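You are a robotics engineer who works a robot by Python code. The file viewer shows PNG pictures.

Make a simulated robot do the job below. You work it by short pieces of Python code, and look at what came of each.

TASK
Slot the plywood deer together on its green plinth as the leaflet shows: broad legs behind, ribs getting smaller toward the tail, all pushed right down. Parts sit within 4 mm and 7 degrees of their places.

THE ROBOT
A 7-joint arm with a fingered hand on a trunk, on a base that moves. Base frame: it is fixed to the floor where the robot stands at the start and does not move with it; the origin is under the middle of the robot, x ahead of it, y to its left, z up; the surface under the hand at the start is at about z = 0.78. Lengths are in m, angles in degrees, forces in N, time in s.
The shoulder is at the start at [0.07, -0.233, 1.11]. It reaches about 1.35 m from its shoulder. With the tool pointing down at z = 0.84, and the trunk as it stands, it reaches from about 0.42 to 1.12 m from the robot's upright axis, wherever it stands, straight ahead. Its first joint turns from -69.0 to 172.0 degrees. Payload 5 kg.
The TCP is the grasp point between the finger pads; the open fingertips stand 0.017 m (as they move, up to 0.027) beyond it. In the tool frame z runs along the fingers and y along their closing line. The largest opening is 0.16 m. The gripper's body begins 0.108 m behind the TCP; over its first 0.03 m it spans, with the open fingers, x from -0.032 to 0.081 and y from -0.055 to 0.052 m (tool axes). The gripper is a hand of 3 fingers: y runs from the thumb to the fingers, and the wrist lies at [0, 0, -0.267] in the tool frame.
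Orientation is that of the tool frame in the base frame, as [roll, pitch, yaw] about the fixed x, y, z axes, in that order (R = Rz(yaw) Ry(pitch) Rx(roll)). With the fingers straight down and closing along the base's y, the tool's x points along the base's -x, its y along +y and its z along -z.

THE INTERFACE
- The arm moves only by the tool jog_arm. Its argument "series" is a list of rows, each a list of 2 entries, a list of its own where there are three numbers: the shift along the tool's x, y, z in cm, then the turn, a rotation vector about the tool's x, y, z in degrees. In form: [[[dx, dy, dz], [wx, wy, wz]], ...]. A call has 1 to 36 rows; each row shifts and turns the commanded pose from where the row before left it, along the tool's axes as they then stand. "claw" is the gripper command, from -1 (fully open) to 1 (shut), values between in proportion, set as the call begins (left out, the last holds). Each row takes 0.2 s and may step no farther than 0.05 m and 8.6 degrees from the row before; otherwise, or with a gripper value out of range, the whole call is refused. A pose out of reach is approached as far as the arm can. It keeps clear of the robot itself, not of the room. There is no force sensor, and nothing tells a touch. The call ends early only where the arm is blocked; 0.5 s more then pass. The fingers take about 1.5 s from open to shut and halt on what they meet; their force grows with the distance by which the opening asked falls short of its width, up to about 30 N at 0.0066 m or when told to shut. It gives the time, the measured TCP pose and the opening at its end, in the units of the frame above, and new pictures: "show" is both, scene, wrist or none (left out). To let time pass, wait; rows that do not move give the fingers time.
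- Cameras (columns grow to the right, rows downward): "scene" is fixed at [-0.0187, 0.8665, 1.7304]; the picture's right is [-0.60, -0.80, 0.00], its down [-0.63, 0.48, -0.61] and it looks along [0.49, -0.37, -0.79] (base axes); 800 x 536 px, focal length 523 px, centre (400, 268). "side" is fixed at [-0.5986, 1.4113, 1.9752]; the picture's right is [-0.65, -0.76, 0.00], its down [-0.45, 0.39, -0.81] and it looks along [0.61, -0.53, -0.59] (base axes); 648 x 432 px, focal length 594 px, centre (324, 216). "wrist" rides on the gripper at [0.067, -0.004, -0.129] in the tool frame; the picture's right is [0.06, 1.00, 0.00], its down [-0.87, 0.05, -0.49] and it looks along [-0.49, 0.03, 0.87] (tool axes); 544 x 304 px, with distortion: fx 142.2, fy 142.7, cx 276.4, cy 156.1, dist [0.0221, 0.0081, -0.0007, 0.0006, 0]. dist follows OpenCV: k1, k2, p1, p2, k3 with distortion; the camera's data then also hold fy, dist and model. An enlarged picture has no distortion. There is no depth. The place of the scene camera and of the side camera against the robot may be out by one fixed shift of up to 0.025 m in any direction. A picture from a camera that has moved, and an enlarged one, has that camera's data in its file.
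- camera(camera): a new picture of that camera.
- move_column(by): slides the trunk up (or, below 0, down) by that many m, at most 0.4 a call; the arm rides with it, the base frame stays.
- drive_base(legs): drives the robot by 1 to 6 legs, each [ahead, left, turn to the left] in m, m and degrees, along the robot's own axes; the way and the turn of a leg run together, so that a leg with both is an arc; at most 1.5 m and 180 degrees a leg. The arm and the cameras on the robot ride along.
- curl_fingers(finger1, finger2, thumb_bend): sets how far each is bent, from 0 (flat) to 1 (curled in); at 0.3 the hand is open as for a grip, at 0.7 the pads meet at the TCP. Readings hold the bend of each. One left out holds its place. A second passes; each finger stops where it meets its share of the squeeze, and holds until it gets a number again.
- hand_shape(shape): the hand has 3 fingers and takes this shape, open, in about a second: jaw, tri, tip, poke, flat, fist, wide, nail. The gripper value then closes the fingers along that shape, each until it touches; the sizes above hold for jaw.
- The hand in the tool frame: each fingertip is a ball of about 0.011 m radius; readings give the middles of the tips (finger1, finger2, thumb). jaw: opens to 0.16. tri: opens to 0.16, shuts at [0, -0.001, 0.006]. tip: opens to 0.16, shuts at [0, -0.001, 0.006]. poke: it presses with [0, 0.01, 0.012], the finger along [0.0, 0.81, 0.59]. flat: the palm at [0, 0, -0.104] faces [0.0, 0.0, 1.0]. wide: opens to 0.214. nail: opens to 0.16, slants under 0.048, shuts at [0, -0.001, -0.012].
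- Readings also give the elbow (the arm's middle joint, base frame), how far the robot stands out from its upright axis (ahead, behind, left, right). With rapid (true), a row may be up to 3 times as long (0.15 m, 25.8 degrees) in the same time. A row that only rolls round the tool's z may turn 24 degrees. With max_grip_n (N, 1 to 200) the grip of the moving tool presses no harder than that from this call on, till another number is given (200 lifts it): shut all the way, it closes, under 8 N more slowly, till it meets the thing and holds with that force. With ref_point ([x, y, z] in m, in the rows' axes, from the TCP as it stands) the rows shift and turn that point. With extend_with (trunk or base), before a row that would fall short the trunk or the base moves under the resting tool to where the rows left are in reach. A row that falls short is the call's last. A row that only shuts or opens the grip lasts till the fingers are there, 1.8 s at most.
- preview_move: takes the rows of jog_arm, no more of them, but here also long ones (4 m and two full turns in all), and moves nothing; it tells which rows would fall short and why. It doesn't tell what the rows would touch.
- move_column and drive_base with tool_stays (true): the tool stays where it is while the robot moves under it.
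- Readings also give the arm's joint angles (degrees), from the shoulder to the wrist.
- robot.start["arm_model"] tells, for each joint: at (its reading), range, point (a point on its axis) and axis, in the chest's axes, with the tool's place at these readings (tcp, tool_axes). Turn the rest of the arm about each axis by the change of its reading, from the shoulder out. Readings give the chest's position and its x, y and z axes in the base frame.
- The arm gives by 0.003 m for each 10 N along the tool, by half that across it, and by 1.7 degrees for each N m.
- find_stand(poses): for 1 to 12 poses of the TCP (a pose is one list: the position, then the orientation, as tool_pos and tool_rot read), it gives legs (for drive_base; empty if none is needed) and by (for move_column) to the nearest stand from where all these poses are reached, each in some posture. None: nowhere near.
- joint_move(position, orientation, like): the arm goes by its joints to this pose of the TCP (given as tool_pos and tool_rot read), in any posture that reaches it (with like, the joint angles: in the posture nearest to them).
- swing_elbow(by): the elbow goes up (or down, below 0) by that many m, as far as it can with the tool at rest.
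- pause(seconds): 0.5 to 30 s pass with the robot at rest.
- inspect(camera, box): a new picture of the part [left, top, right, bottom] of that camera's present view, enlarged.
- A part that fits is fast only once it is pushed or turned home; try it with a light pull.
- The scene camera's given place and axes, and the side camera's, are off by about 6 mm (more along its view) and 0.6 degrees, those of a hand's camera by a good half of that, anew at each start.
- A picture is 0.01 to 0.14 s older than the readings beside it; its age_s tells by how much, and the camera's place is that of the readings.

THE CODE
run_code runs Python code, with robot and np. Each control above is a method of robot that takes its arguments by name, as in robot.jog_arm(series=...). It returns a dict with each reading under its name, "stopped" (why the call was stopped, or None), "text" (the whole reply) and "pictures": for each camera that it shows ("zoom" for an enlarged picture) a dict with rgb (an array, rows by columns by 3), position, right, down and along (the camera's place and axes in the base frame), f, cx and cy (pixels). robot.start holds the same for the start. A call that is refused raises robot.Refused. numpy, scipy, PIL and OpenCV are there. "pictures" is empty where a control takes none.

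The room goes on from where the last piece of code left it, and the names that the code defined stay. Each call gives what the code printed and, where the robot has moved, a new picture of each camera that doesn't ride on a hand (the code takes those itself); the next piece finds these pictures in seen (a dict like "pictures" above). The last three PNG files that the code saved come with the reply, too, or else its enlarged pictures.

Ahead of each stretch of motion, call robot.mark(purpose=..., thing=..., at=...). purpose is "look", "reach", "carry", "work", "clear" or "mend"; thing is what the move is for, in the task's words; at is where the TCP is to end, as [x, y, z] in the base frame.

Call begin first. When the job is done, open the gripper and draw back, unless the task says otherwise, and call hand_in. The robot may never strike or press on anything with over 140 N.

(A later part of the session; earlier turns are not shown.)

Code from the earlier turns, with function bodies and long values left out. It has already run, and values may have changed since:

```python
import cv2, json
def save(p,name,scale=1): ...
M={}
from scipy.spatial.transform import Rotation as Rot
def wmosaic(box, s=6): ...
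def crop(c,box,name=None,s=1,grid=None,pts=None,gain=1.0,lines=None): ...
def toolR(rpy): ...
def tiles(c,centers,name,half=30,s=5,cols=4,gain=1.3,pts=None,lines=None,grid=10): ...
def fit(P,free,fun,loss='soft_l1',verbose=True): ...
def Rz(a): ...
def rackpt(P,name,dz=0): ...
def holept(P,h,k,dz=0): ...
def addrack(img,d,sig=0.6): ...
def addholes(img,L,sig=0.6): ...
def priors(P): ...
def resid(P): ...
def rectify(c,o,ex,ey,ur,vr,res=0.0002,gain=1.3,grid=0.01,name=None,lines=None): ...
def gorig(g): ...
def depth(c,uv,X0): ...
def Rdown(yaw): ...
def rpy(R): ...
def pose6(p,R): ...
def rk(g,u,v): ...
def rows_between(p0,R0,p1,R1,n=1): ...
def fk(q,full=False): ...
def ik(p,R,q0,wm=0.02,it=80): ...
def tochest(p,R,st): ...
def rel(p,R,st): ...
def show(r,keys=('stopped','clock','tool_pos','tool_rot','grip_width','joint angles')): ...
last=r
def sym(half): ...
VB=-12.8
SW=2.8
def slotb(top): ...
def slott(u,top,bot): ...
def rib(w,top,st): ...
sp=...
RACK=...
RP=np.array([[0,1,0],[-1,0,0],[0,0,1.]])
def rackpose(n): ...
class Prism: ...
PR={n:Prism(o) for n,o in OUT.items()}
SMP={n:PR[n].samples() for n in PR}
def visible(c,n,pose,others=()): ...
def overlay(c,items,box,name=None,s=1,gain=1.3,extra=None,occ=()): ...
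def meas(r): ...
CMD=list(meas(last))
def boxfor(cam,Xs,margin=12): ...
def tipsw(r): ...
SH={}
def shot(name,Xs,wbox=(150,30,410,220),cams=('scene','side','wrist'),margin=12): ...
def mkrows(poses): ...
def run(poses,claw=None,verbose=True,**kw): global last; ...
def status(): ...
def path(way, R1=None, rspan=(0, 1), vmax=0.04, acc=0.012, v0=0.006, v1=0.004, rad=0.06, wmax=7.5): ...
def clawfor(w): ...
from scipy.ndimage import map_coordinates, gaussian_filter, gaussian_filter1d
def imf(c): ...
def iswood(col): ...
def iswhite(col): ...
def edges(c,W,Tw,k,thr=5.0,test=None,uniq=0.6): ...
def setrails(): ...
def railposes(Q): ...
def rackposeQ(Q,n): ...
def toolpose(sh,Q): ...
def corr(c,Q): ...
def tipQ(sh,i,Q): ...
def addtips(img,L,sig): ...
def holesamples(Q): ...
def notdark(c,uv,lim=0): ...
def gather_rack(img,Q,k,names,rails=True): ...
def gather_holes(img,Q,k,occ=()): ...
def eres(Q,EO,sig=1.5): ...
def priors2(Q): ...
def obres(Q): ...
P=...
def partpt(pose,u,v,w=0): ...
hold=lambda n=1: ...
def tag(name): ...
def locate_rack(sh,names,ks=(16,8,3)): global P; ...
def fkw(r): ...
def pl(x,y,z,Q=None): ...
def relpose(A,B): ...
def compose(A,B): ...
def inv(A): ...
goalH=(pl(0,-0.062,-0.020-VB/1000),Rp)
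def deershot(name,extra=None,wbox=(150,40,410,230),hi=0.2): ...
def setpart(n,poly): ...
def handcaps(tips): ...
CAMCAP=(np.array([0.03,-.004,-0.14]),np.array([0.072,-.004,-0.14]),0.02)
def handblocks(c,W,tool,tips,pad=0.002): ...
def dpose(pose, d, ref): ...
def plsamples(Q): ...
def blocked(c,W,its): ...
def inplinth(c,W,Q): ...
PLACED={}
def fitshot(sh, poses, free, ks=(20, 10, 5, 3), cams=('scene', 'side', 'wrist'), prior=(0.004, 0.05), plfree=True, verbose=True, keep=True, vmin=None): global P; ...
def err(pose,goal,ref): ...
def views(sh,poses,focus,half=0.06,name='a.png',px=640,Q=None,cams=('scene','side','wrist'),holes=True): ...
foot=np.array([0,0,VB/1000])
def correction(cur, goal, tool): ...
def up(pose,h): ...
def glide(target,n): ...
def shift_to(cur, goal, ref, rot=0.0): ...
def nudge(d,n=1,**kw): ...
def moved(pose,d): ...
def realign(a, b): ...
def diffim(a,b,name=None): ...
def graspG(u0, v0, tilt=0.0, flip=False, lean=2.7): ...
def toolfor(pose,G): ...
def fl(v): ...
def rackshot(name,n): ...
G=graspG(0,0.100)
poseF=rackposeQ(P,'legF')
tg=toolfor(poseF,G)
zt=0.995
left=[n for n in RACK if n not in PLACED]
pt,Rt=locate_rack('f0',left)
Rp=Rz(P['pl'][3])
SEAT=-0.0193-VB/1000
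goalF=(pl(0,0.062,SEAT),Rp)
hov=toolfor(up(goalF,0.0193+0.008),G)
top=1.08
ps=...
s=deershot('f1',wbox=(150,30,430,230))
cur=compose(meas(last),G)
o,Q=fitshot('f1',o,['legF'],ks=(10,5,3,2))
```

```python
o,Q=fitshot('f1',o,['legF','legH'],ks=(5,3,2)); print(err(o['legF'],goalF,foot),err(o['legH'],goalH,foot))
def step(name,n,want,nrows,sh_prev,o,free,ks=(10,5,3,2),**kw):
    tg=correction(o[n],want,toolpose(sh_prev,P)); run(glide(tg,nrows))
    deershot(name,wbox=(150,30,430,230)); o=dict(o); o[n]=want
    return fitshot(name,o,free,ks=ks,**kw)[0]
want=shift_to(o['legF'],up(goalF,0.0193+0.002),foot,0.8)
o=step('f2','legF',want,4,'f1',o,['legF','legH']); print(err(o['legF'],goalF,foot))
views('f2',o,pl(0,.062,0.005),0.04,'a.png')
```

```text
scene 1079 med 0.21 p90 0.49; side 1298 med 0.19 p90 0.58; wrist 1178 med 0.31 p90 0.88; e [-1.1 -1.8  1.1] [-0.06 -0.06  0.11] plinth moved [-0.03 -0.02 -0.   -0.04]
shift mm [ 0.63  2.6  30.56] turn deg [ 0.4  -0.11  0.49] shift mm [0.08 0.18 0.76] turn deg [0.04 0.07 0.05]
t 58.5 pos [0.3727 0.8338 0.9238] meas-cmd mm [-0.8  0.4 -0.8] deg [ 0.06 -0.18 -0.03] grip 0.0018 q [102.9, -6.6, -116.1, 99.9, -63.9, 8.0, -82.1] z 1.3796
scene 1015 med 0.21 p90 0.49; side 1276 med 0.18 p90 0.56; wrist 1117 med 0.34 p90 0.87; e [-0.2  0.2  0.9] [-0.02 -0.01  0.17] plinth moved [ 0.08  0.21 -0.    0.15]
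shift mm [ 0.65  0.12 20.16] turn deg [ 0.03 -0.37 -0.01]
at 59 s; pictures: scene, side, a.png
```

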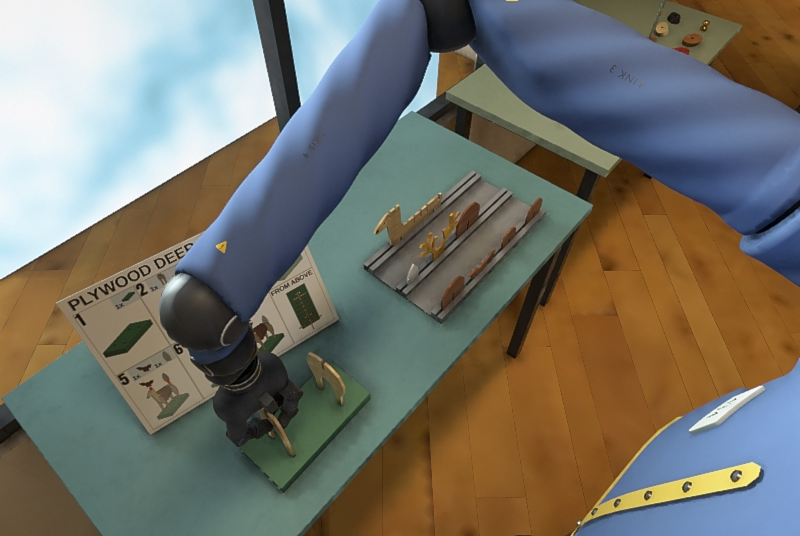

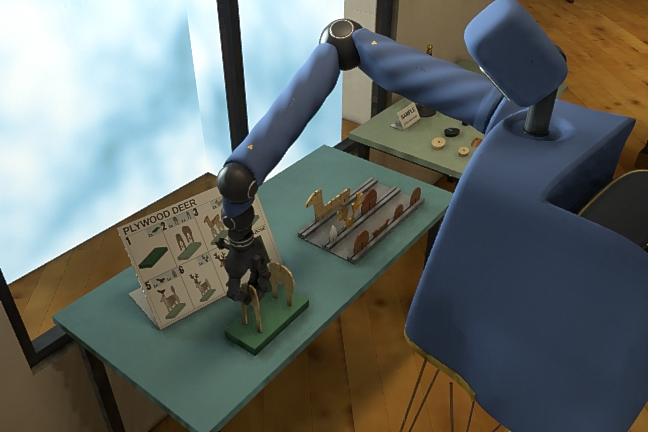

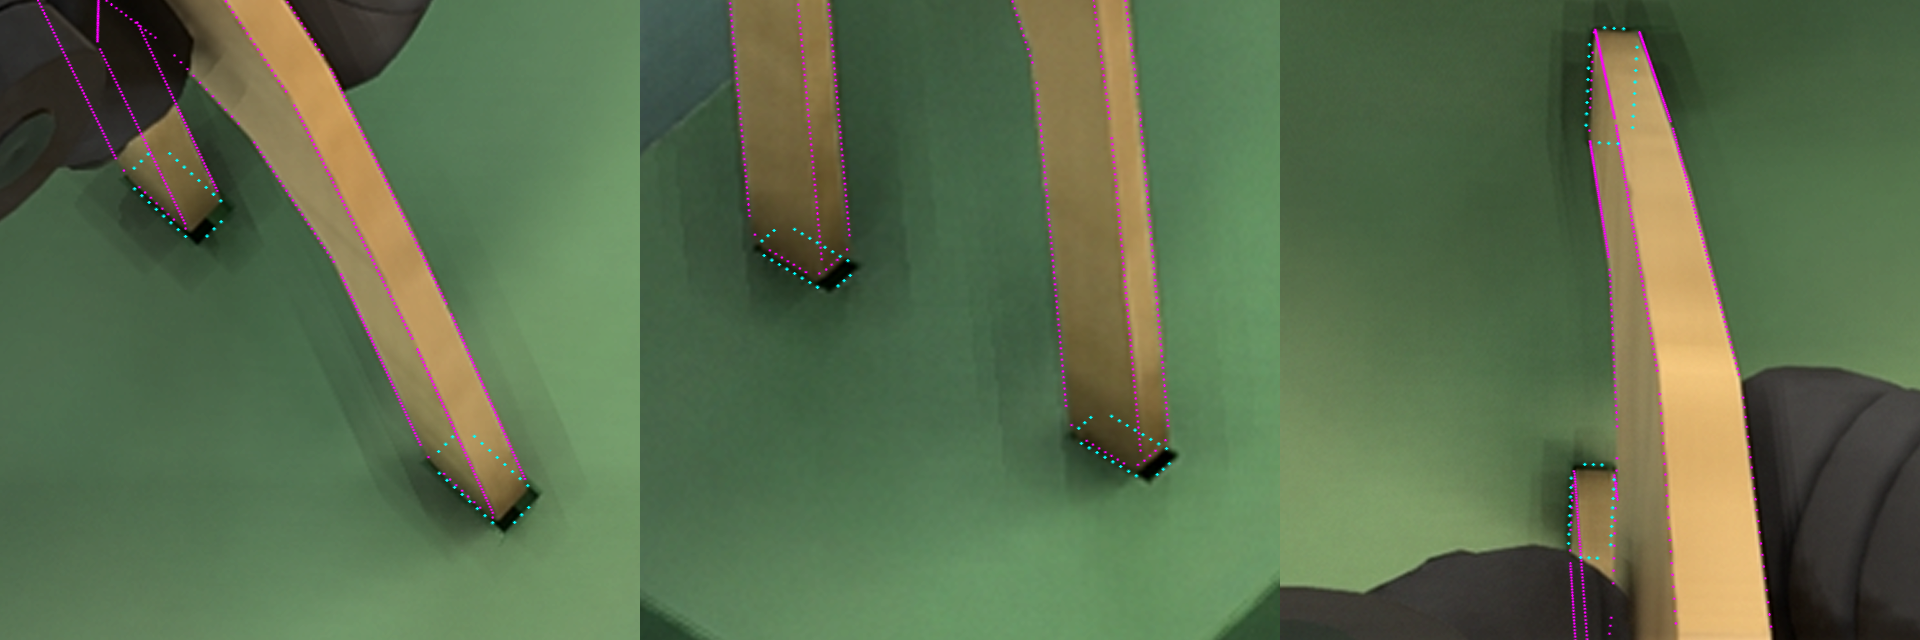

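```python
P['pl']=np.r_[goalF[0]-Rp@np.array([0,0.062,SEAT]),np.arctan2(Rp[1,0],Rp[0,0])]
d=[-0.3,-0.05,-4.5]; nudge(d,3)
deershot('f3',wbox=(150,30,430,230)); o['legF']=moved(o['legF'],[0,0,-3])
o,Q=fitshot('f3',o,['legF','legH'],ks=(10,5,3,2),plfree=False); print(err(o['legF'],goalF,foot))
views('f3',o,pl(0,.062,0.005),0.04,'a.png')
```

```text
t 59.4 pos [0.3718 0.8336 0.9189] meas-cmd mm [-1.4  0.3 -1.2] deg [ 0.06 -0.18 -0.03] grip 0.0018 q [102.5, -6.7, -116.3, 99.9, -63.8, 7.7, -82.1] z 1.3796
scene 1000 med 0.20 p90 0.49; side 1232 med 0.17 p90 0.56; wrist 1093 med 0.35 p90 0.90; e [-0.1 -1.   2.1] [ 0.06 -0.03  0.11] plinth moved [0. 0. 0. 0.]
shift mm [ 0.04  0.31 16.09] turn deg [-0.02 -0.4   0.01]
at 59 s; pictures: scene, side, a.png
```

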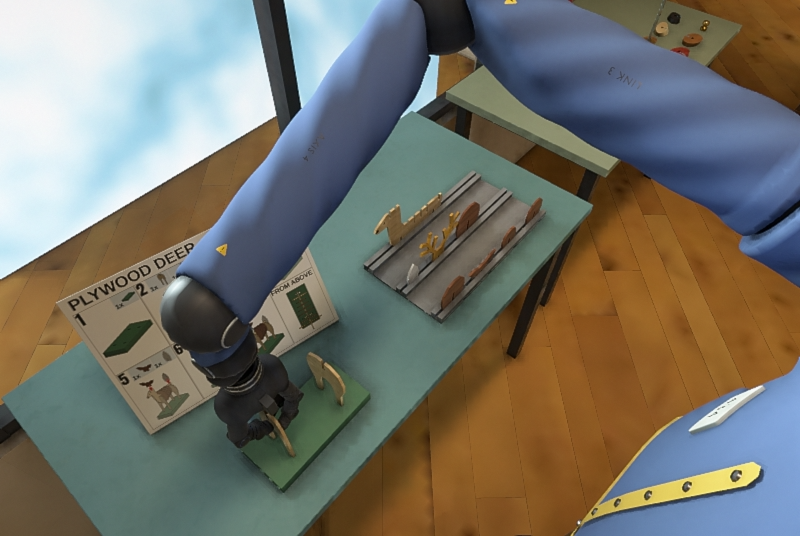

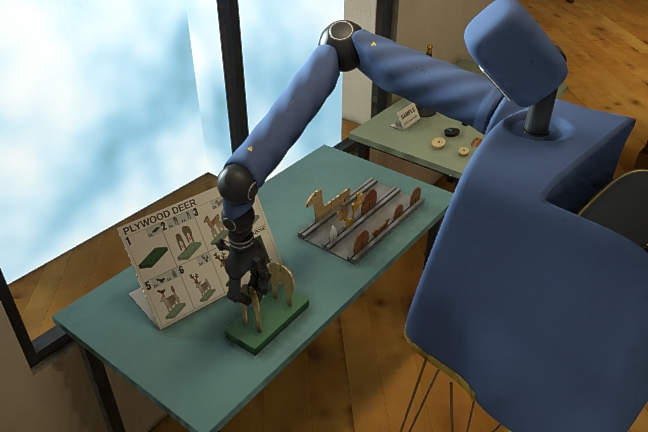

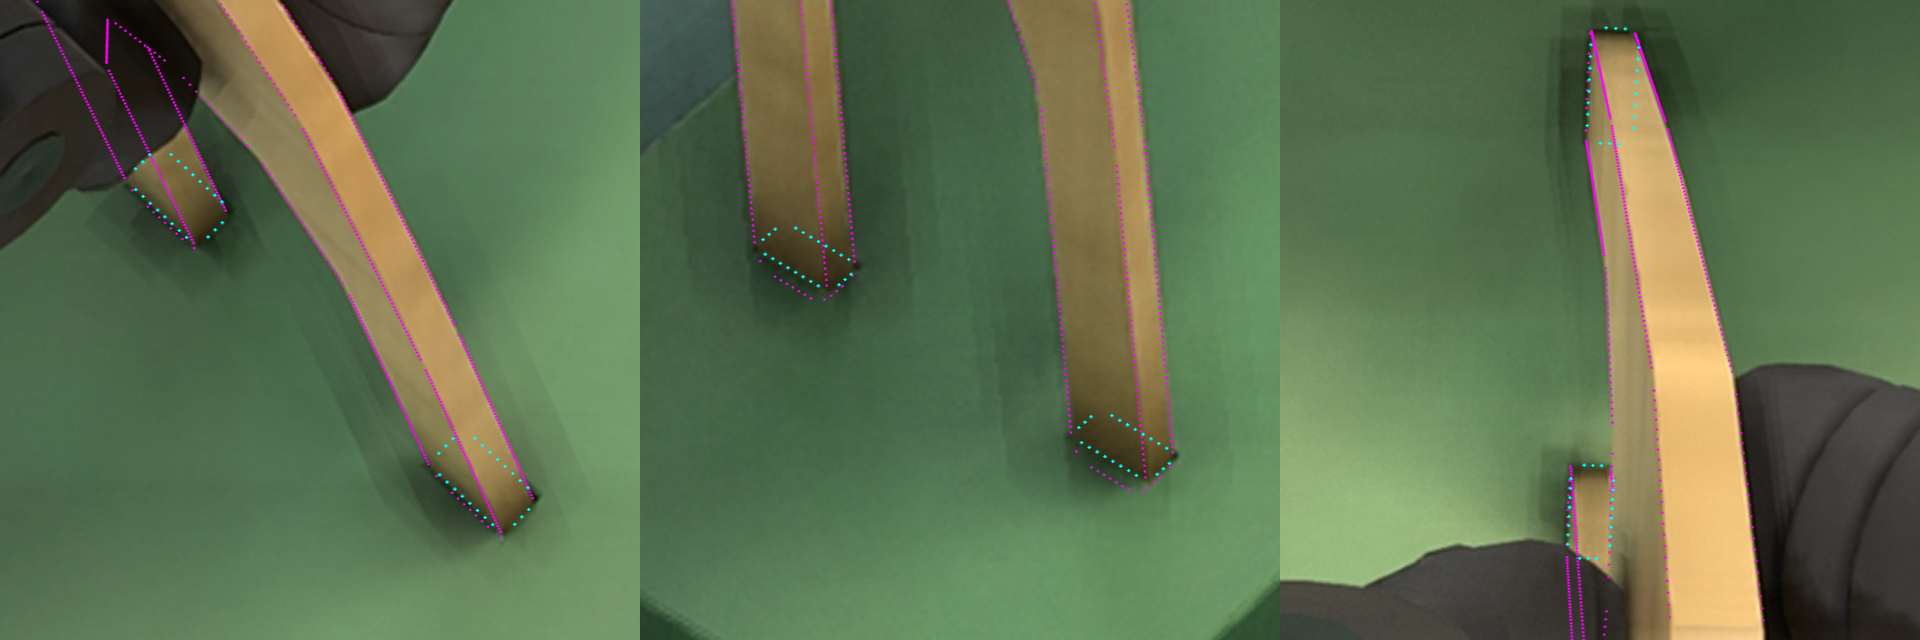

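```python
robot.mark(purpose='work',thing='narrow legs: push right down',at=fl(CMD[0]-[0,0,0.016]))
d=[0.7,-0.8,-19.5]; nudge(d,6)
deershot('f4',wbox=(150,30,430,230)); o['legF']=goalF
o,Q=fitshot('f4',o,['legF','legH'],ks=(12,6,3,2),plfree=False); print(err(o['legF'],goalF,foot),err(o['legH'],goalH,foot))
views('f4',o,pl(0,.062,0.06),0.085,'a.png')
```

```text
t 60.9 pos [0.374  0.8329 0.904 ] meas-cmd mm [-0.1  0.2  3.4] deg [ 0.1  -0.38 -0.03] grip 0.0023 q [101.3, -6.9, -117.2, 99.2, -63.2, 6.6, -82.5] z 1.3791
scene 952 med 0.19 p90 0.49; side 1134 med 0.16 p90 0.55; wrist 896 med 0.30 p90 0.88; e [-0.9 -0.1  1.1] [ 0.02 -0.12  0.12] plinth moved [0. 0. 0. 0.]
shift mm [ 0.38 -0.21  0.15] turn deg [ 0.38 -0.1  -0.01] shift mm [0.05 0.19 0.81] turn deg [ 0.04  0.06 -0.03]
at 61 s; pictures: scene, side, a.png
```

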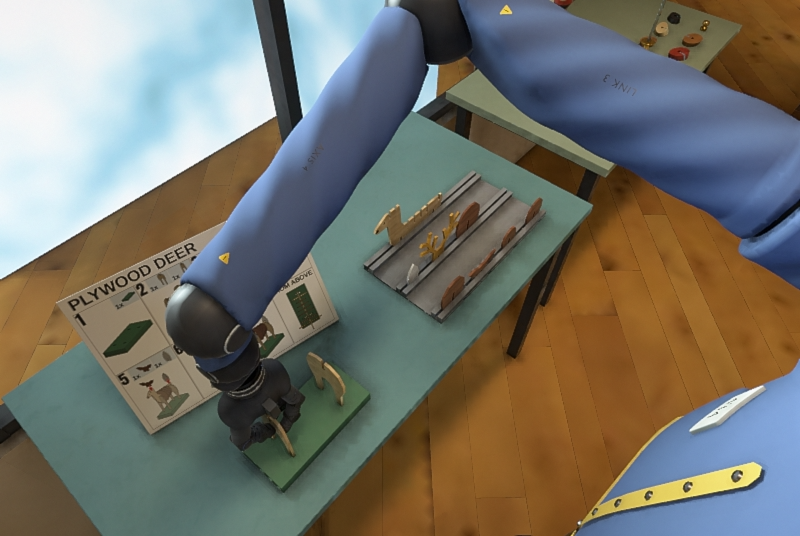

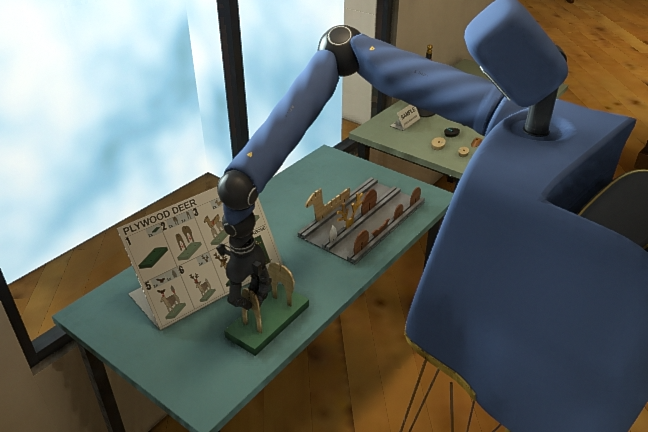

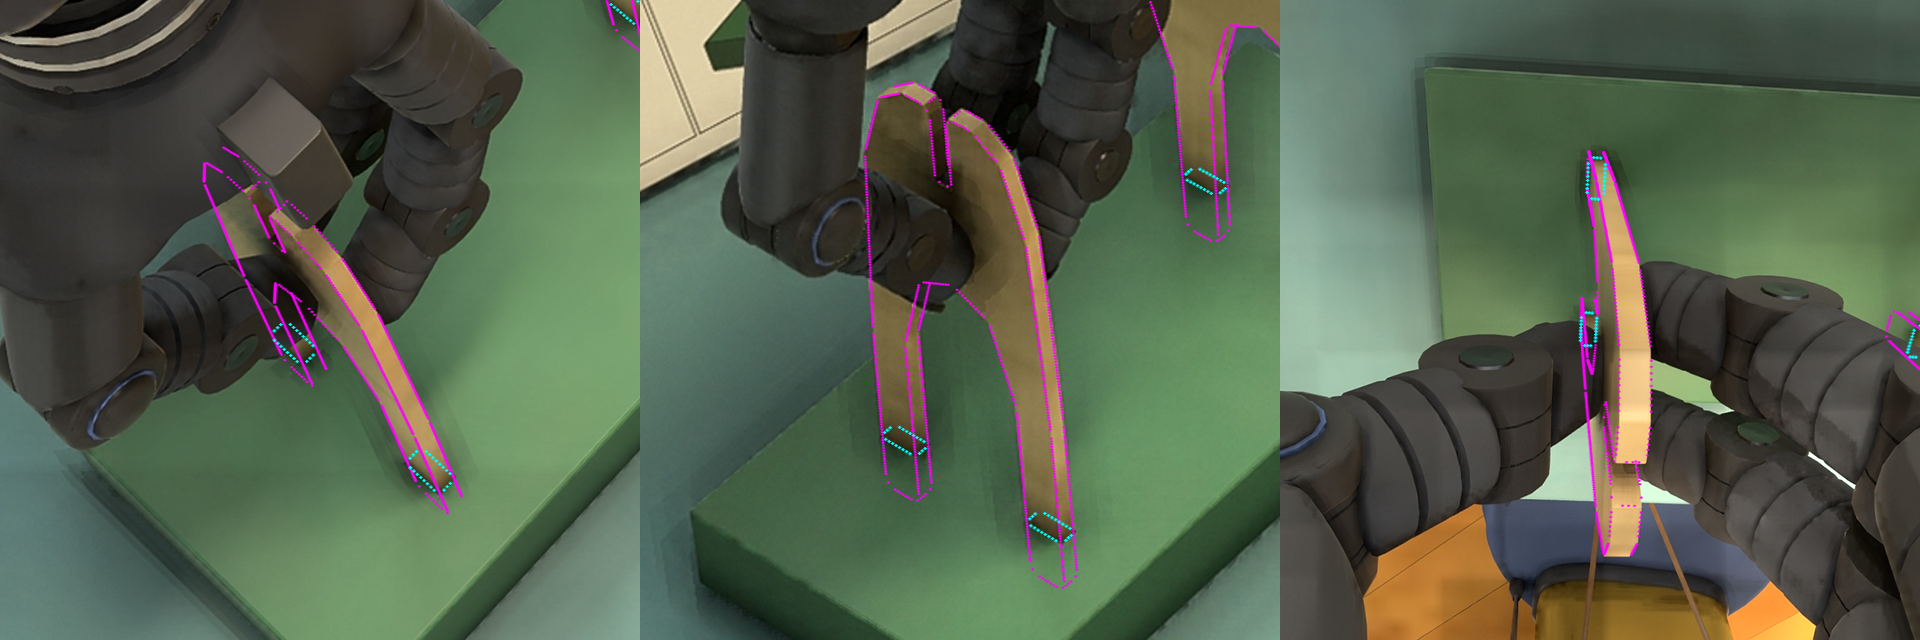

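```python
robot.mark(purpose='clear',thing='narrow legs',at=fl(CMD[0]+[0,0,0.07]))
nudge([0,0,2.5],4,claw=clawfor(0.035)); print(last['fingertips'])
G=graspG(0.0001,0.018); poseS=rackposeQ(P,'spine'); tg=toolfor(poseS,G)
zt=0.995
ps=path([np.r_[CMD[0][:2],zt],np.r_[0.47,0.55,zt+0.01],np.r_[tg[0][:2],zt-0.01],tg[0]],tg[1],rspan=(0.12,0.72),rad=[0.03,0.15,0.05],acc=0.008,v1=0.002)
print(len(ps),robot.preview_move(series=mkrows(ps))['text'])
def handpts(tips):
    pts=[];rs=[]
    for a,b,r in handcaps(tips)+[CAMCAP]:
        for f in np.linspace(0,1,max(1,int(np.linalg.norm(b-a)/0.004)+1)): pts.append(a+(b-a)*f); rs.append(r)
    return np.array(pts),np.array(rs)
from scipy.ndimage import distance_transform_edt as edt
_SD={}
def sdist(n,X):
    pr=PR[n]
    if n not in _SD or _SD[n][0] is not pr:
        lo=pr.poly.min(0)-0.06; sz=((pr.poly.max(0)+0.06-lo)/0.00025).astype(int); m=np.zeros(sz[::-1],np.uint8)
        cv2.fillPoly(m,[np.round((pr.poly-lo)/0.00025*16).astype(np.int32)],1,shift=4); _SD[n]=(pr,lo,edt(1-m)*0.00025)
    _,lo,Dm=_SD[n]; ij=(X[:,[0,2]]-lo)/0.00025
    d=map_coordinates(Dm,[ij[:,1],ij[:,0]],order=1,cval=0.06)
    return np.hypot(d,np.maximum(np.abs(X[:,1])-pr.t/2,0))
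def clearance(tool,tips,its):
    pts,rs=handpts(tips); W=pts@tool[1].T+tool[0]; out={}
    for n,(p,R) in its: out[n]=min(out.get(n,1),float(np.min(sdist(n,(W-p)@R)-rs)))
    return out
def pathclear(ps,tips,its,held=None):
    best={}; prev=(CMD[0],CMD[1])
    for p in ps:
        for f in (0.25,0.5,0.75,1):
            T_=(prev[0]+(p[0]-prev[0])*f,p[1])
            for n,v in clearance(T_,tips,its).items(): best[n]=min(best.get(n,1),v)
            if held:
                hp=compose(T_,held[1]); W=SMP[held[0]][0][::4]@hp[1].T+hp[0]
                for n,(pp,R) in its: best['held-'+n]=min(best.get('held-'+n,1),float(sdist(n,(W-pp)@R).min()))
        prev=p
    return {k:round(v*1000,1) for k,v in best.items() if v<0.03}
def world(skip=()): return [(n,PLACED[n] if n in PLACED else rackposeQ(P,n)) for n in RACK if n not in skip]+railposes(P)
PLACED.update(o)
print(pathclear(ps,last['fingertips'],world()))
```

```text
t 63.0 pos [0.372  0.8321 0.9029] meas-cmd mm [-2.1 -0.6 -0.2] deg [ 0.01 -0.4  -0.03] grip 0.0347 q [101.3, -6.9, -117.2, 99.4, -63.2, 6.6, -82.4] z 1.3776
[[0.0151, 0.0279, 0.0058], [-0.0149, 0.0288, 0.0063], [0.0001, -0.0299, 0.005]]
26 every row is in reach
fingertips at the last pose, as now bent (base frame): [[0.629, 0.281, 0.816], [0.623, 0.31, 0.817], [0.683, 0.307, 0.815]]
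{'legF': 14.9, 'legH': 24.0, 'spine': 13.7, 'rib1': 24.0, 'tail': 24.0, 'antl': 24.0, 'rail': 11.4}
at 63 s; pictures: scene, side
```

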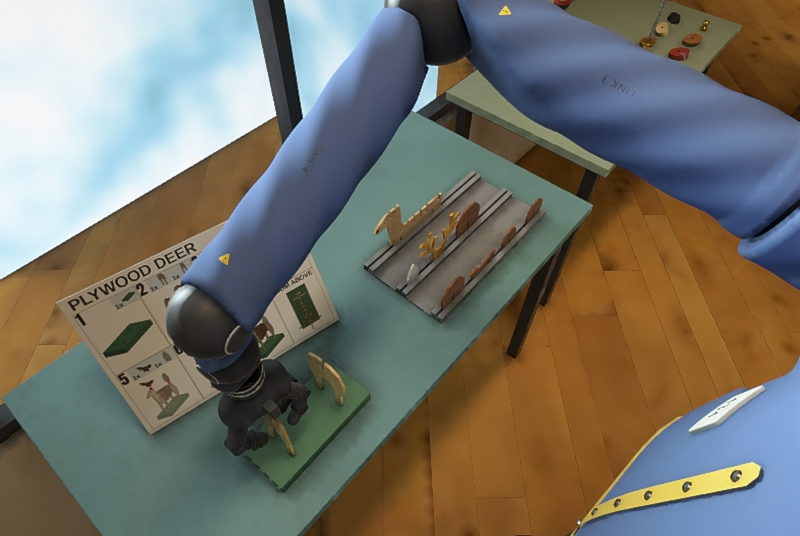

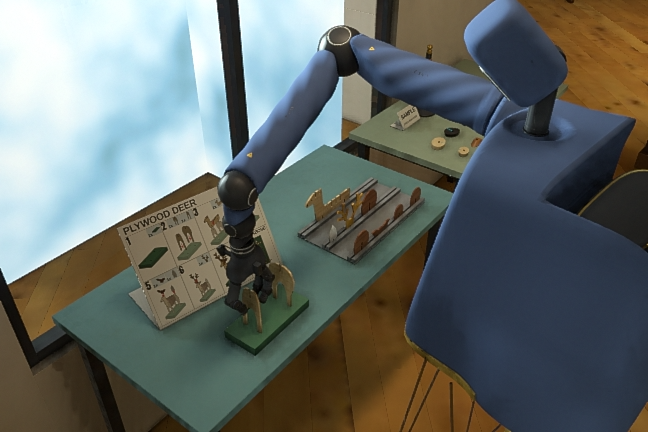

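```python
robot.mark(purpose='reach',thing='body',at=fl(tg[0]))
run(ps)
s=rackshot('b0','spine')
left=[n for n in RACK if n not in PLACED]
pt,Rt=locate_rack('b0',left); print('true-cmd',np.round((pt-CMD[0])*1000,1), 'tips over rails',[round((tipQ('b0',i,P)[2]-P['rack'][2])*1000,1) for i in range(3)])
save(s['side'],'a.png',1.4)
Xs=[pl(x,y,z) for x in (-.056,.056) for y in (-.115,.115) for z in (-0.026,0.14)]
shot('d0',np.array(Xs),cams=('scene','side')); tag('d0'); SH['d0']['r']=SH['b0']['r']
o,Q=fitshot('d0',{n:PLACED[n] for n in PLACED},['legF','legH'],ks=(8,4,2),cams=('scene','side'),plfree=False); PLACED.update(o)
goalH=(pl(0,-0.062,SEAT),Rp)
top_=np.array([0,0,0.1413])
print(err(o['legF'],goalF,top_),err(o['legH'],goalH,top_))
diffim('h11_scene','d0_scene','b.png');
```

```text
t 69.1 pos [0.6541 0.3005 0.8213] meas-cmd mm [-0.3  0.3 -0.6] deg [0.08 0.12 0.21] grip 0.0347 q [95.4, 36.3, -124.8, 83.7, -60.8, 9.1, -48.9] z 1.3762
b0 n 1000 med 0.4 e mm/deg [0.79 0.29 0.54] [-0.18 -0.02 -0.03]
true-cmd [ 0.5  0.6 -0.1] tips over rails [np.float64(18.5), np.float64(18.0), np.float64(16.4)]
scene 1152 med 0.19 p90 0.47; side 1370 med 0.19 p90 0.53; e [0. 0. 0.] [0. 0. 0.] plinth moved [0. 0. 0. 0.]
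shift mm [ 0.21 -3.98  0.18] turn deg [1.54 0.03 0.27] shift mm [ 0.21  0.   -0.08] turn deg [ 0.04  0.05 -0.06]
at 69 s; pictures: scene, side, a.png, b.png
```

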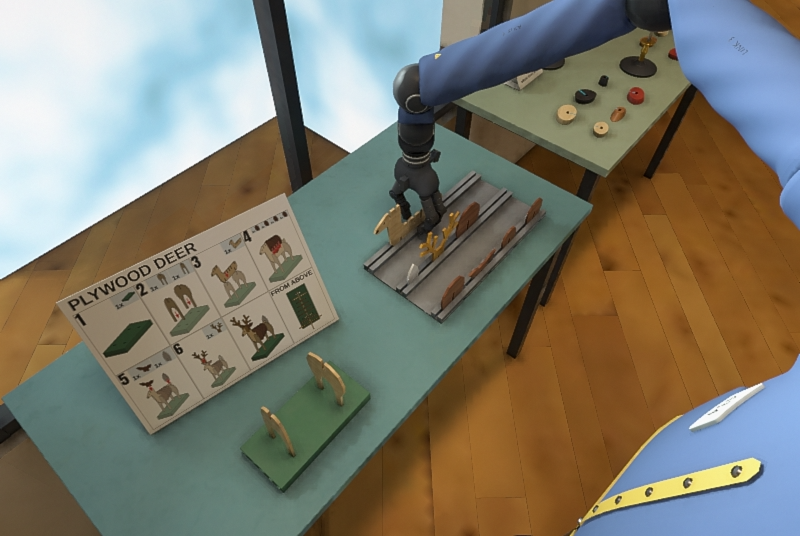

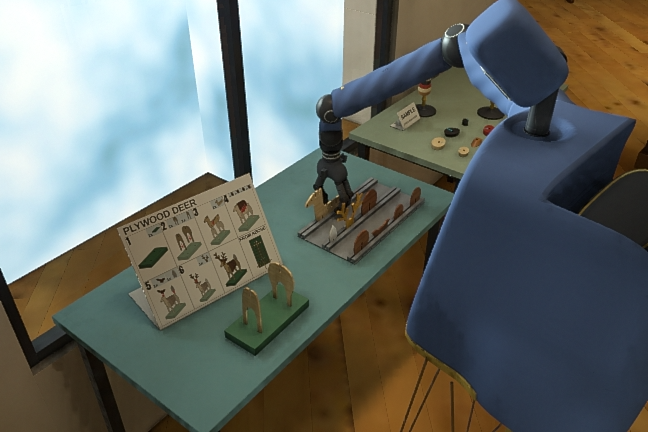

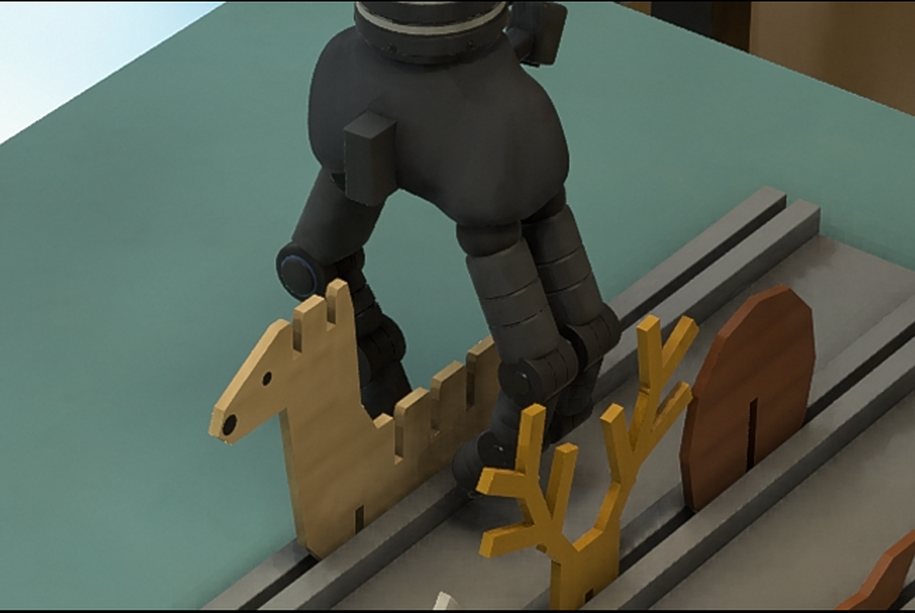

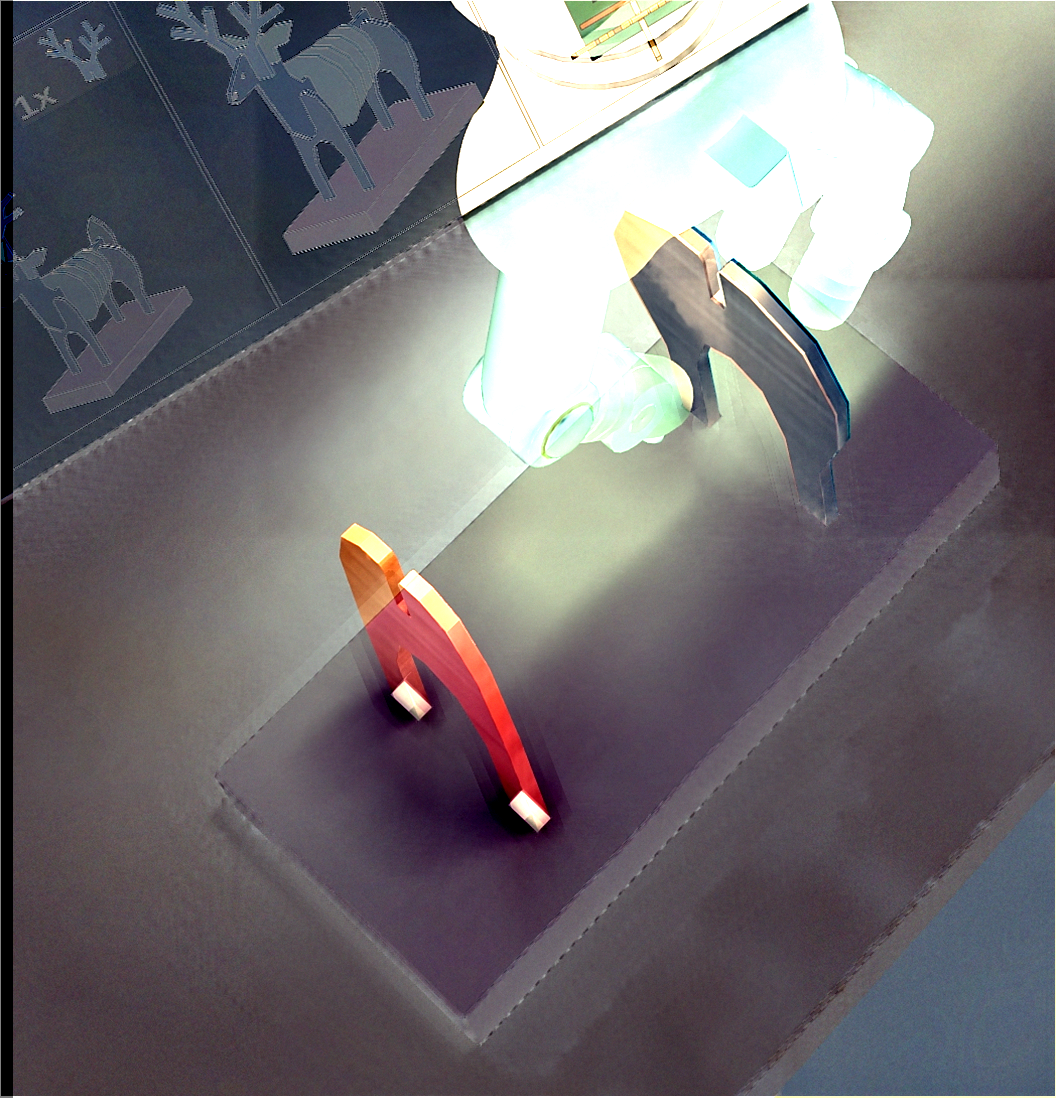

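```python
run(hold(),claw=1.0); print(last['fingertips'])
goalS=(pl(0,0,SEAT+0.1051),Rp@RP)
fslot=np.array([-0.062,0,VB/1000]); rslot=np.array([0.062,0,VB/1000])
def pitched(pose,deg,ref,axis=0): return dpose(pose,np.r_[0,0,0,Rp[:,axis]*np.radians(deg)],ref)
want=pitched(moved(goalS,[0.2,-3.3,49+7]),-2,fslot)
hov=toolfor(want,G); top=1.02
ps=path([np.r_[CMD[0][:2],top-0.02],np.r_[0.48,0.52,top+0.01],np.r_[hov[0][:2],top+0.01],hov[0]],hov[1],rspan=(0.15,0.8),rad=[0.06,0.15,0.04],v0=0.004,v1=0.002,acc=0.008)
print(len(ps),robot.preview_move(series=mkrows(ps))['text'])
print(pathclear(ps,last['fingertips'],world(['spine'])[:-6],held=('spine',G)))
robot.mark(purpose='carry',thing='body',at=fl(toolfor(goalS,G)[0]))
run(ps)
def deershot(name,wbox=(150,30,430,230),hi=0.3):
    Xs=[pl(x,y,z) for x in (-.056,.056) for y in (-.115,.115) for z in (-0.026,0.16)]+[pl(0,.155,hi),pl(0,-.1,hi-0.08),pl(0.07,.1,hi),pl(-0.07,.1,hi)]
    s=shot(name,np.array(Xs),wbox=wbox,margin=8); tag(name); return s
s=deershot('b1',wbox=(190,0,370,304))
o=dict(PLACED); o['spine']=compose(meas(last),G)
o,Q=fitshot('b1',o,['spine','legF','legH'],cams=('scene','side'),plfree=False)
print(err(o['spine'],goalS,fslot),err(o['spine'],goalS,rslot))
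views('b1',o,pl(0,0.02,0.17),0.14,'a.png')
c=corr(M['b1_side'],P); rectify(c,o['spine'][0]-o['spine'][1][:,1]*0.0025,o['spine'][1][:,0],o['spine'][1][:,2],(-0.12,0.11),(-0.025,0.05),lines=[np.vstack([PR['spine'].poly,PR['spine'].poly[:1]])],name='b.png',grid=None,gain=1.6,res=0.00015);
```

```text
t 71.0 pos [0.6541 0.3004 0.821 ] meas-cmd mm [-0.3  0.2 -0.9] deg [0.08 0.12 0.21] grip 0.0001 q [95.3, 36.3, -124.8, 83.7, -60.8, 9.1, -48.9] z 1.3762
[[0.0149, 0.0118, 0.0061], [-0.0155, 0.0118, 0.0063], [0.0002, -0.0094, 0.0042]]
23 every row is in reach
fingertips at the last pose, as now bent (base frame): [[0.379, 0.755, 0.982], [0.373, 0.784, 0.981], [0.397, 0.774, 0.982]]
{'legH': 24.0, 'rib1': 24.0, 'rib2': 26.8, 'rib3': 26.8, 'rib4': 26.9, 'tail': 24.0, 'ears': 26.8, 'antl': 24.0, 'held-legF': 7.9, 'held-legH': 11.5}
t 76.7 pos [0.3878 0.7721 0.9846] meas-cmd mm [-1.8  0.3 -3.2] deg [ 0.12 -0.08 -0.12] grip 0.0002 q [104.4, 2.5, -110.6, 105.3, -69.0, 11.3, 3.9] z 1.3782
scene 1841 med 0.25 p90 0.84; side 2046 med 0.24 p90 0.71; e [0. 0. 0.] [0. 0. 0.] plinth moved [0. 0. 0. 0.]
shift mm [-0.58 -4.14 58.26] turn deg [-2.29 -1.63 -0.4 ] shift mm [-1.51 -4.04 63.2 ] turn deg [-2.29 -1.63 -0.4 ]
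at 77 s; pictures: scene, side, a.png, b.png
```

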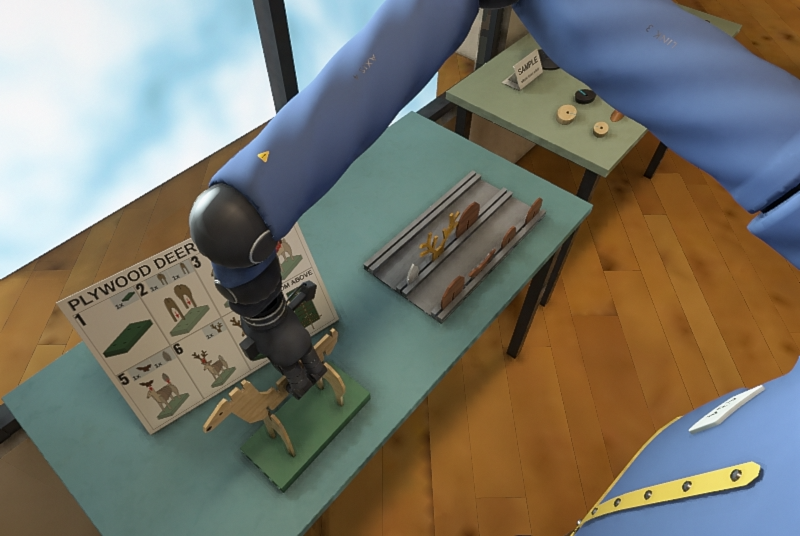

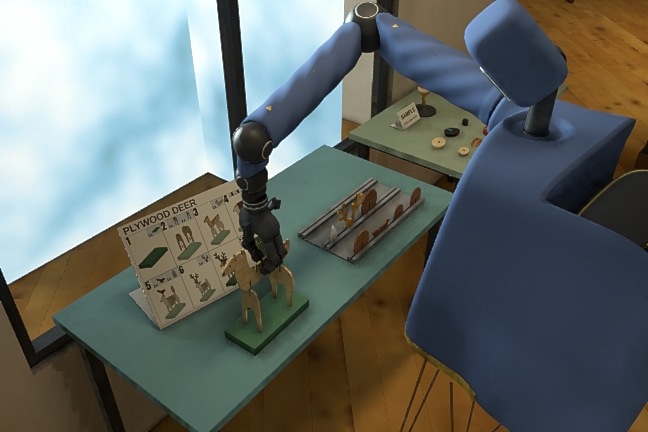

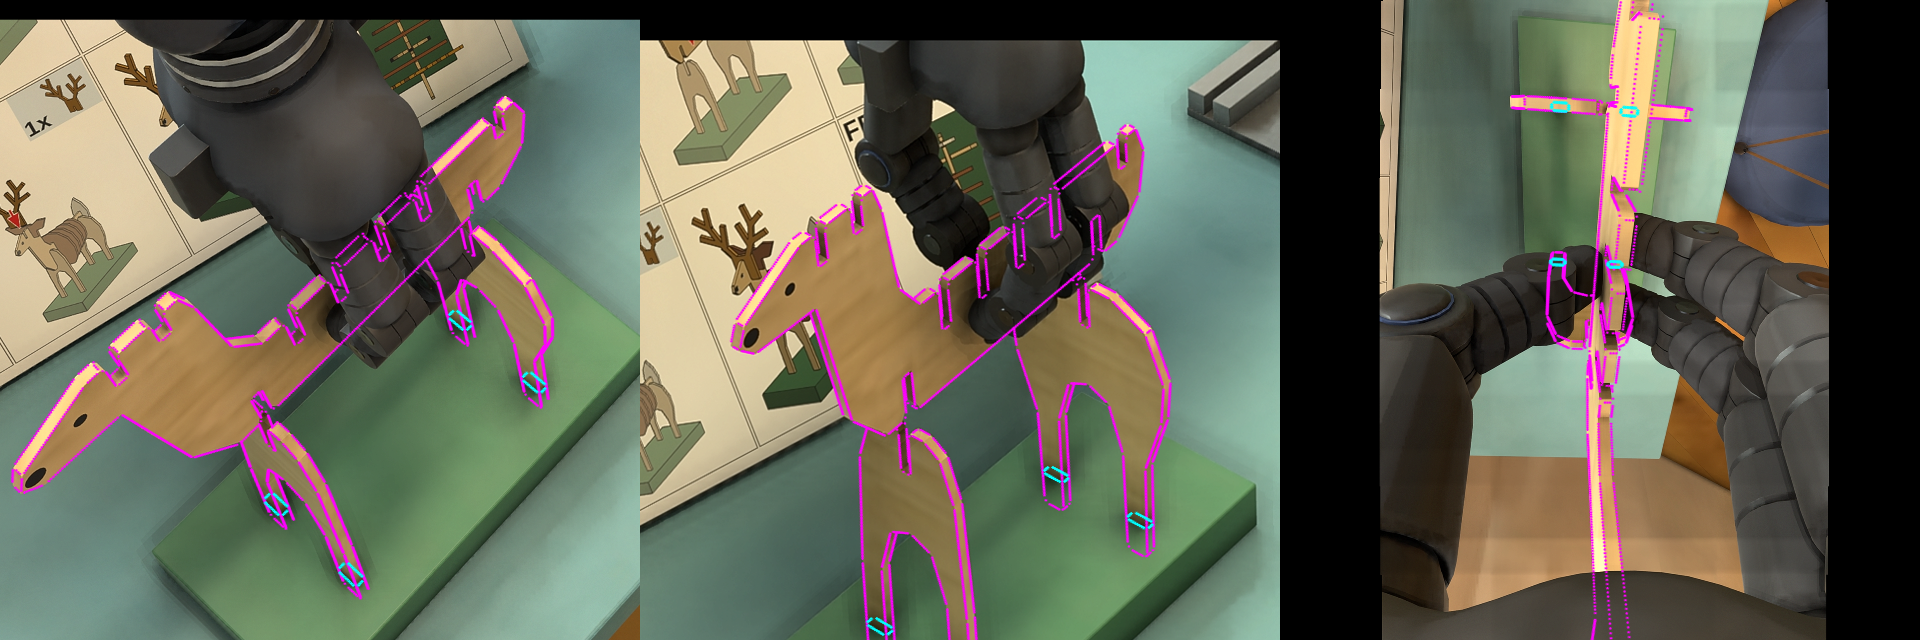

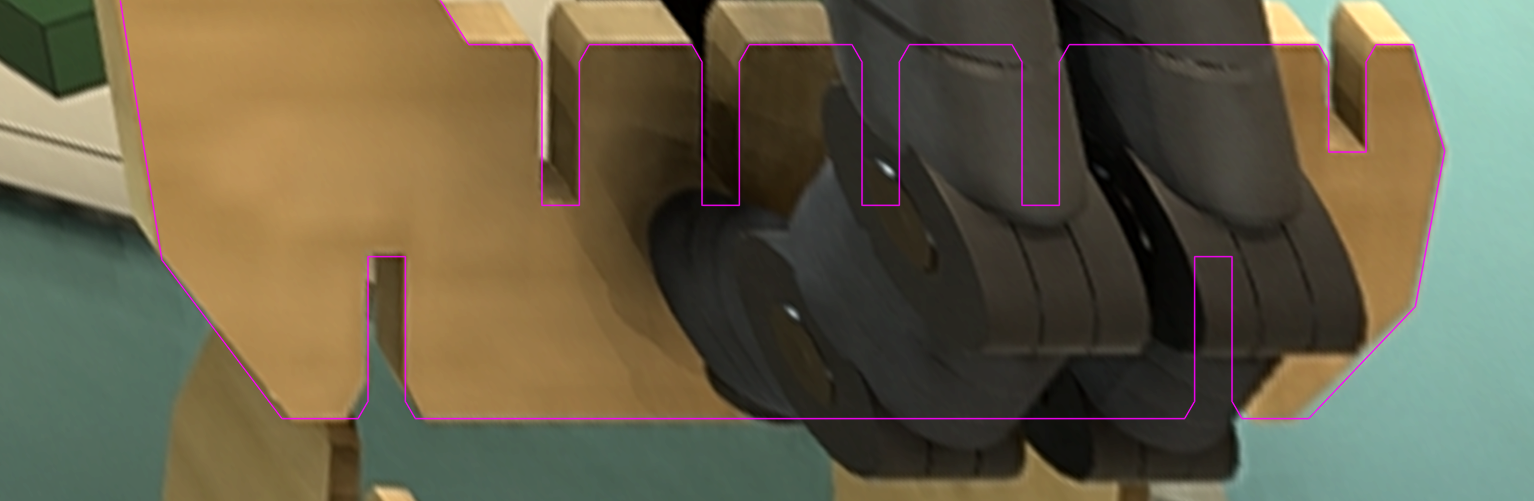

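```python
MW2,CH2=5.7,5.2
sp2=[(-117.2,VB),(-102.3-MW2,VB),(-102.3-SW,VB+CH2),(-102.3-SW,11.5),(-102.3+SW,11.5),(-102.3+SW,VB+CH2),(-102.3+MW2,VB),(21.7-MW2,VB),(21.7-SW,VB+CH2),(21.7-SW,11.5),(21.7+SW,11.5),(21.7+SW,VB+CH2),(21.7+MW2,VB),(35.2,VB),(51.7,4)]+sp[15:]
setpart('spine',np.array(sp2,float)-[-40.3,0])
o,Q=fitshot('b1',o,['spine','legF','legH'],ks=(14,8,4,3,2),plfree=False)
def rep(o):
    print('spine front',err(o['spine'],goalS,fslot)); print('spine rear ',err(o['spine'],goalS,rslot))
    print('legF slot  ',err(o['legF'],goalF,np.array([0,0,.1166]))); print('legH slot  ',err(o['legH'],goalH,np.array([0,0,.1166])))
rep(o)
want=pitched(moved(goalS,[0.2,-2.6,49+0.5]),-2,fslot)
tg=correction(o['spine'],want,toolpose('b1',P)); run(glide(tg,4))
deershot('b2',wbox=(190,0,370,304)); o['spine']=want
o,Q=fitshot('b2',o,['spine','legF','legH'],ks=(14,8,4,3,2),plfree=False); rep(o)
views('b2',o,pl(0,0.02,0.15),0.11,'a.png')
```

```text
scene 1808 med 0.24 p90 0.71; side 2054 med 0.24 p90 0.64; wrist 1144 med 0.19 p90 0.67; e [-0.6  0.2  1.4] [-0.17  0.1  -0.06] plinth moved [0. 0. 0. 0.]
spine front shift mm [-0.54 -4.19 58.21] turn deg [-2.31 -1.64 -0.42]
spine rear  shift mm [-1.52 -4.09 63.19] turn deg [-2.31 -1.64 -0.42]
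legF slot   shift mm [ 0.14 -3.31  0.12] turn deg [1.54 0.02 0.22]
legH slot   shift mm [ 0.01  0.04 -0.07] turn deg [ 0.04 -0.03 -0.05]
t 78.0 pos [0.3909 0.7742 0.978 ] meas-cmd mm [-0.4  0.5 -0.7] deg [ 0.02 -0.15  0.04] grip 0.0002 q [103.6, 2.3, -110.9, 103.6, -68.8, 12.5, 2.0] z 1.3783
scene 1863 med 0.23 p90 0.72; side 2041 med 0.21 p90 0.67; wrist 1390 med 0.22 p90 0.75; e [ 0.2 -0.1  1.4] [-0.01  0.25  0.04] plinth moved [0. 0. 0. 0.]
spine front shift mm [ 1.27 -2.85 49.  ] turn deg [-2.15 -0.01  0.11]
spine rear  shift mm [ 1.5  -2.76 53.65] turn deg [-2.15 -0.01  0.11]
legF slot   shift mm [ 0.23 -3.35  0.03] turn deg [1.56 0.07 0.21]
legH slot   shift mm [0.1  0.11 0.02] turn deg [-0.09 -0.07  0.05]
at 78 s; pictures: scene, side, a.png
```

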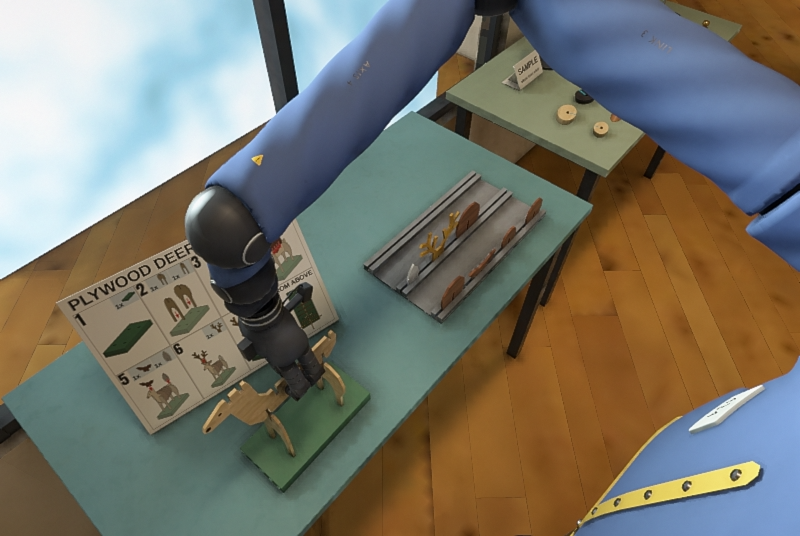

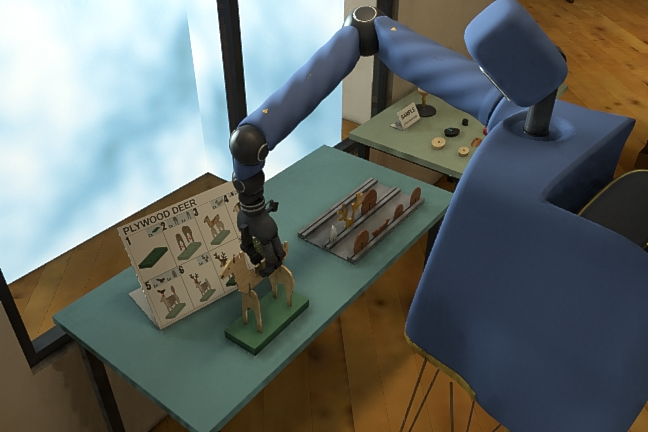

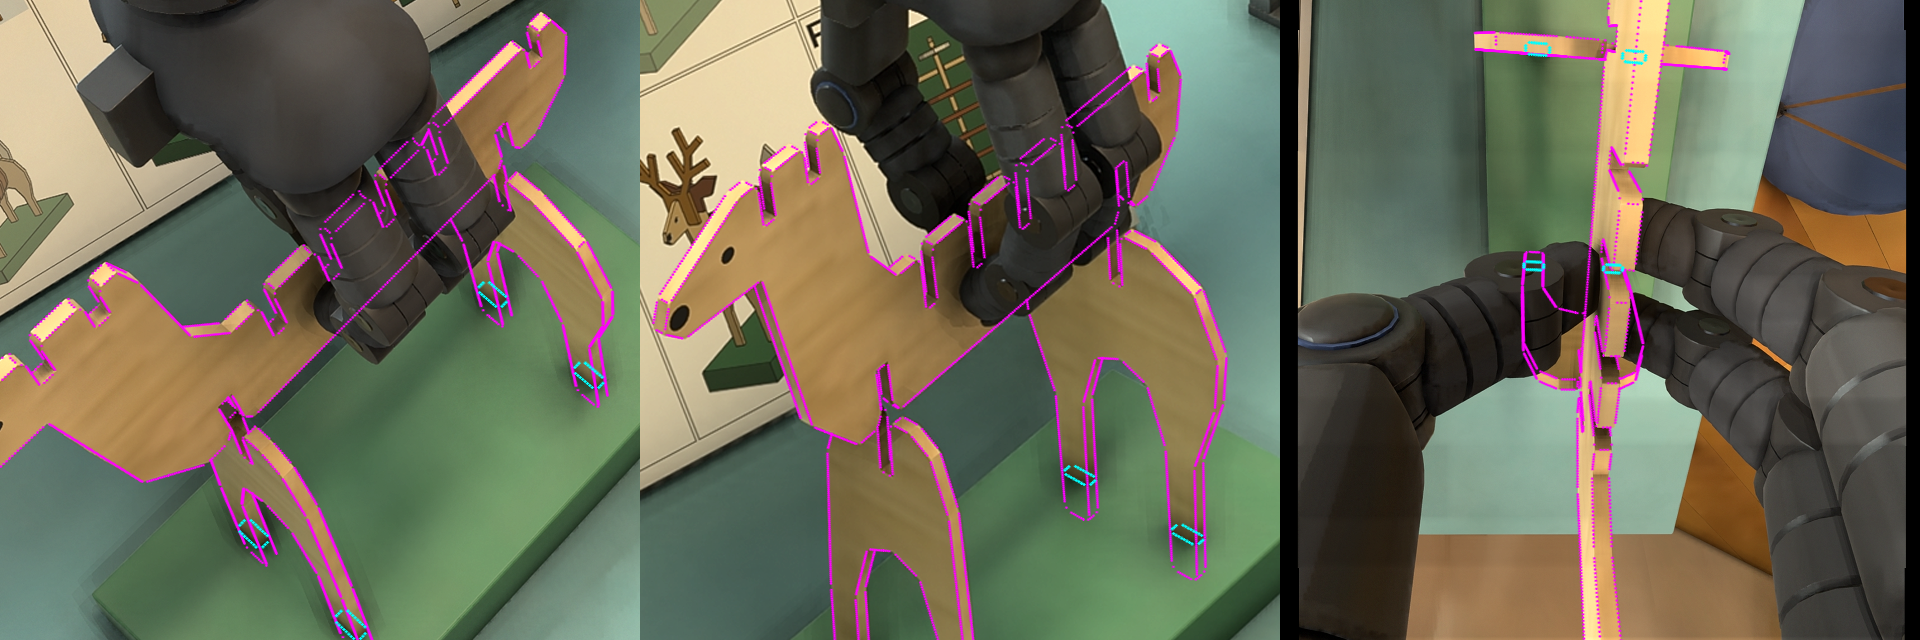

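```python
def plvec(d): return Rz(P['pl'][3])@np.array(d,float)/1000
c0=CMD[0].copy()
run([(c0+plvec(d),CMD[1]) for d in ([-1,0,-1],[-1.2,0.1,-3],[-1.2,0.2,-7],[-1.2,0.3,-12],[-1.2,0.4,-17],[-1.2,0.4,-22])])
deershot('b3',wbox=(190,0,370,304)); o['spine']=moved(o['spine'],[-1.2,0.4,-22])
o,Q=fitshot('b3',o,['spine','legF','legH'],ks=(14,8,4,3,2),plfree=False); rep(o)
views('b3',o,pl(0,0.02,0.13),0.11,'a.png')
```

```text
t 79.6 pos [0.3901 0.7723 0.9556] meas-cmd mm [ 0.  -1.5 -1.1] deg [ 0.02 -0.15  0.04] grip 0.0002 q [102.0, 2.0, -111.9, 103.1, -68.2, 10.9, 1.8] z 1.3783
scene 1711 med 0.24 p90 0.84; side 1854 med 0.22 p90 0.69; wrist 1434 med 0.32 p90 1.07; e [0.3 0.9 0.6] [0.07 0.12 0.06] plinth moved [0. 0. 0. 0.]
spine front shift mm [-0.06 -2.53 27.33] turn deg [-2.01  0.13  0.24]
spine rear  shift mm [ 0.47 -2.45 31.69] turn deg [-2.01  0.13  0.24]
legF slot   shift mm [ 0.21 -2.19  0.11] turn deg [ 1.   -0.    0.32]
legH slot   shift mm [ 0.29 -0.03 -0.15] turn deg [-0.    0.03  0.22]
at 80 s; pictures: scene, side, a.png
```

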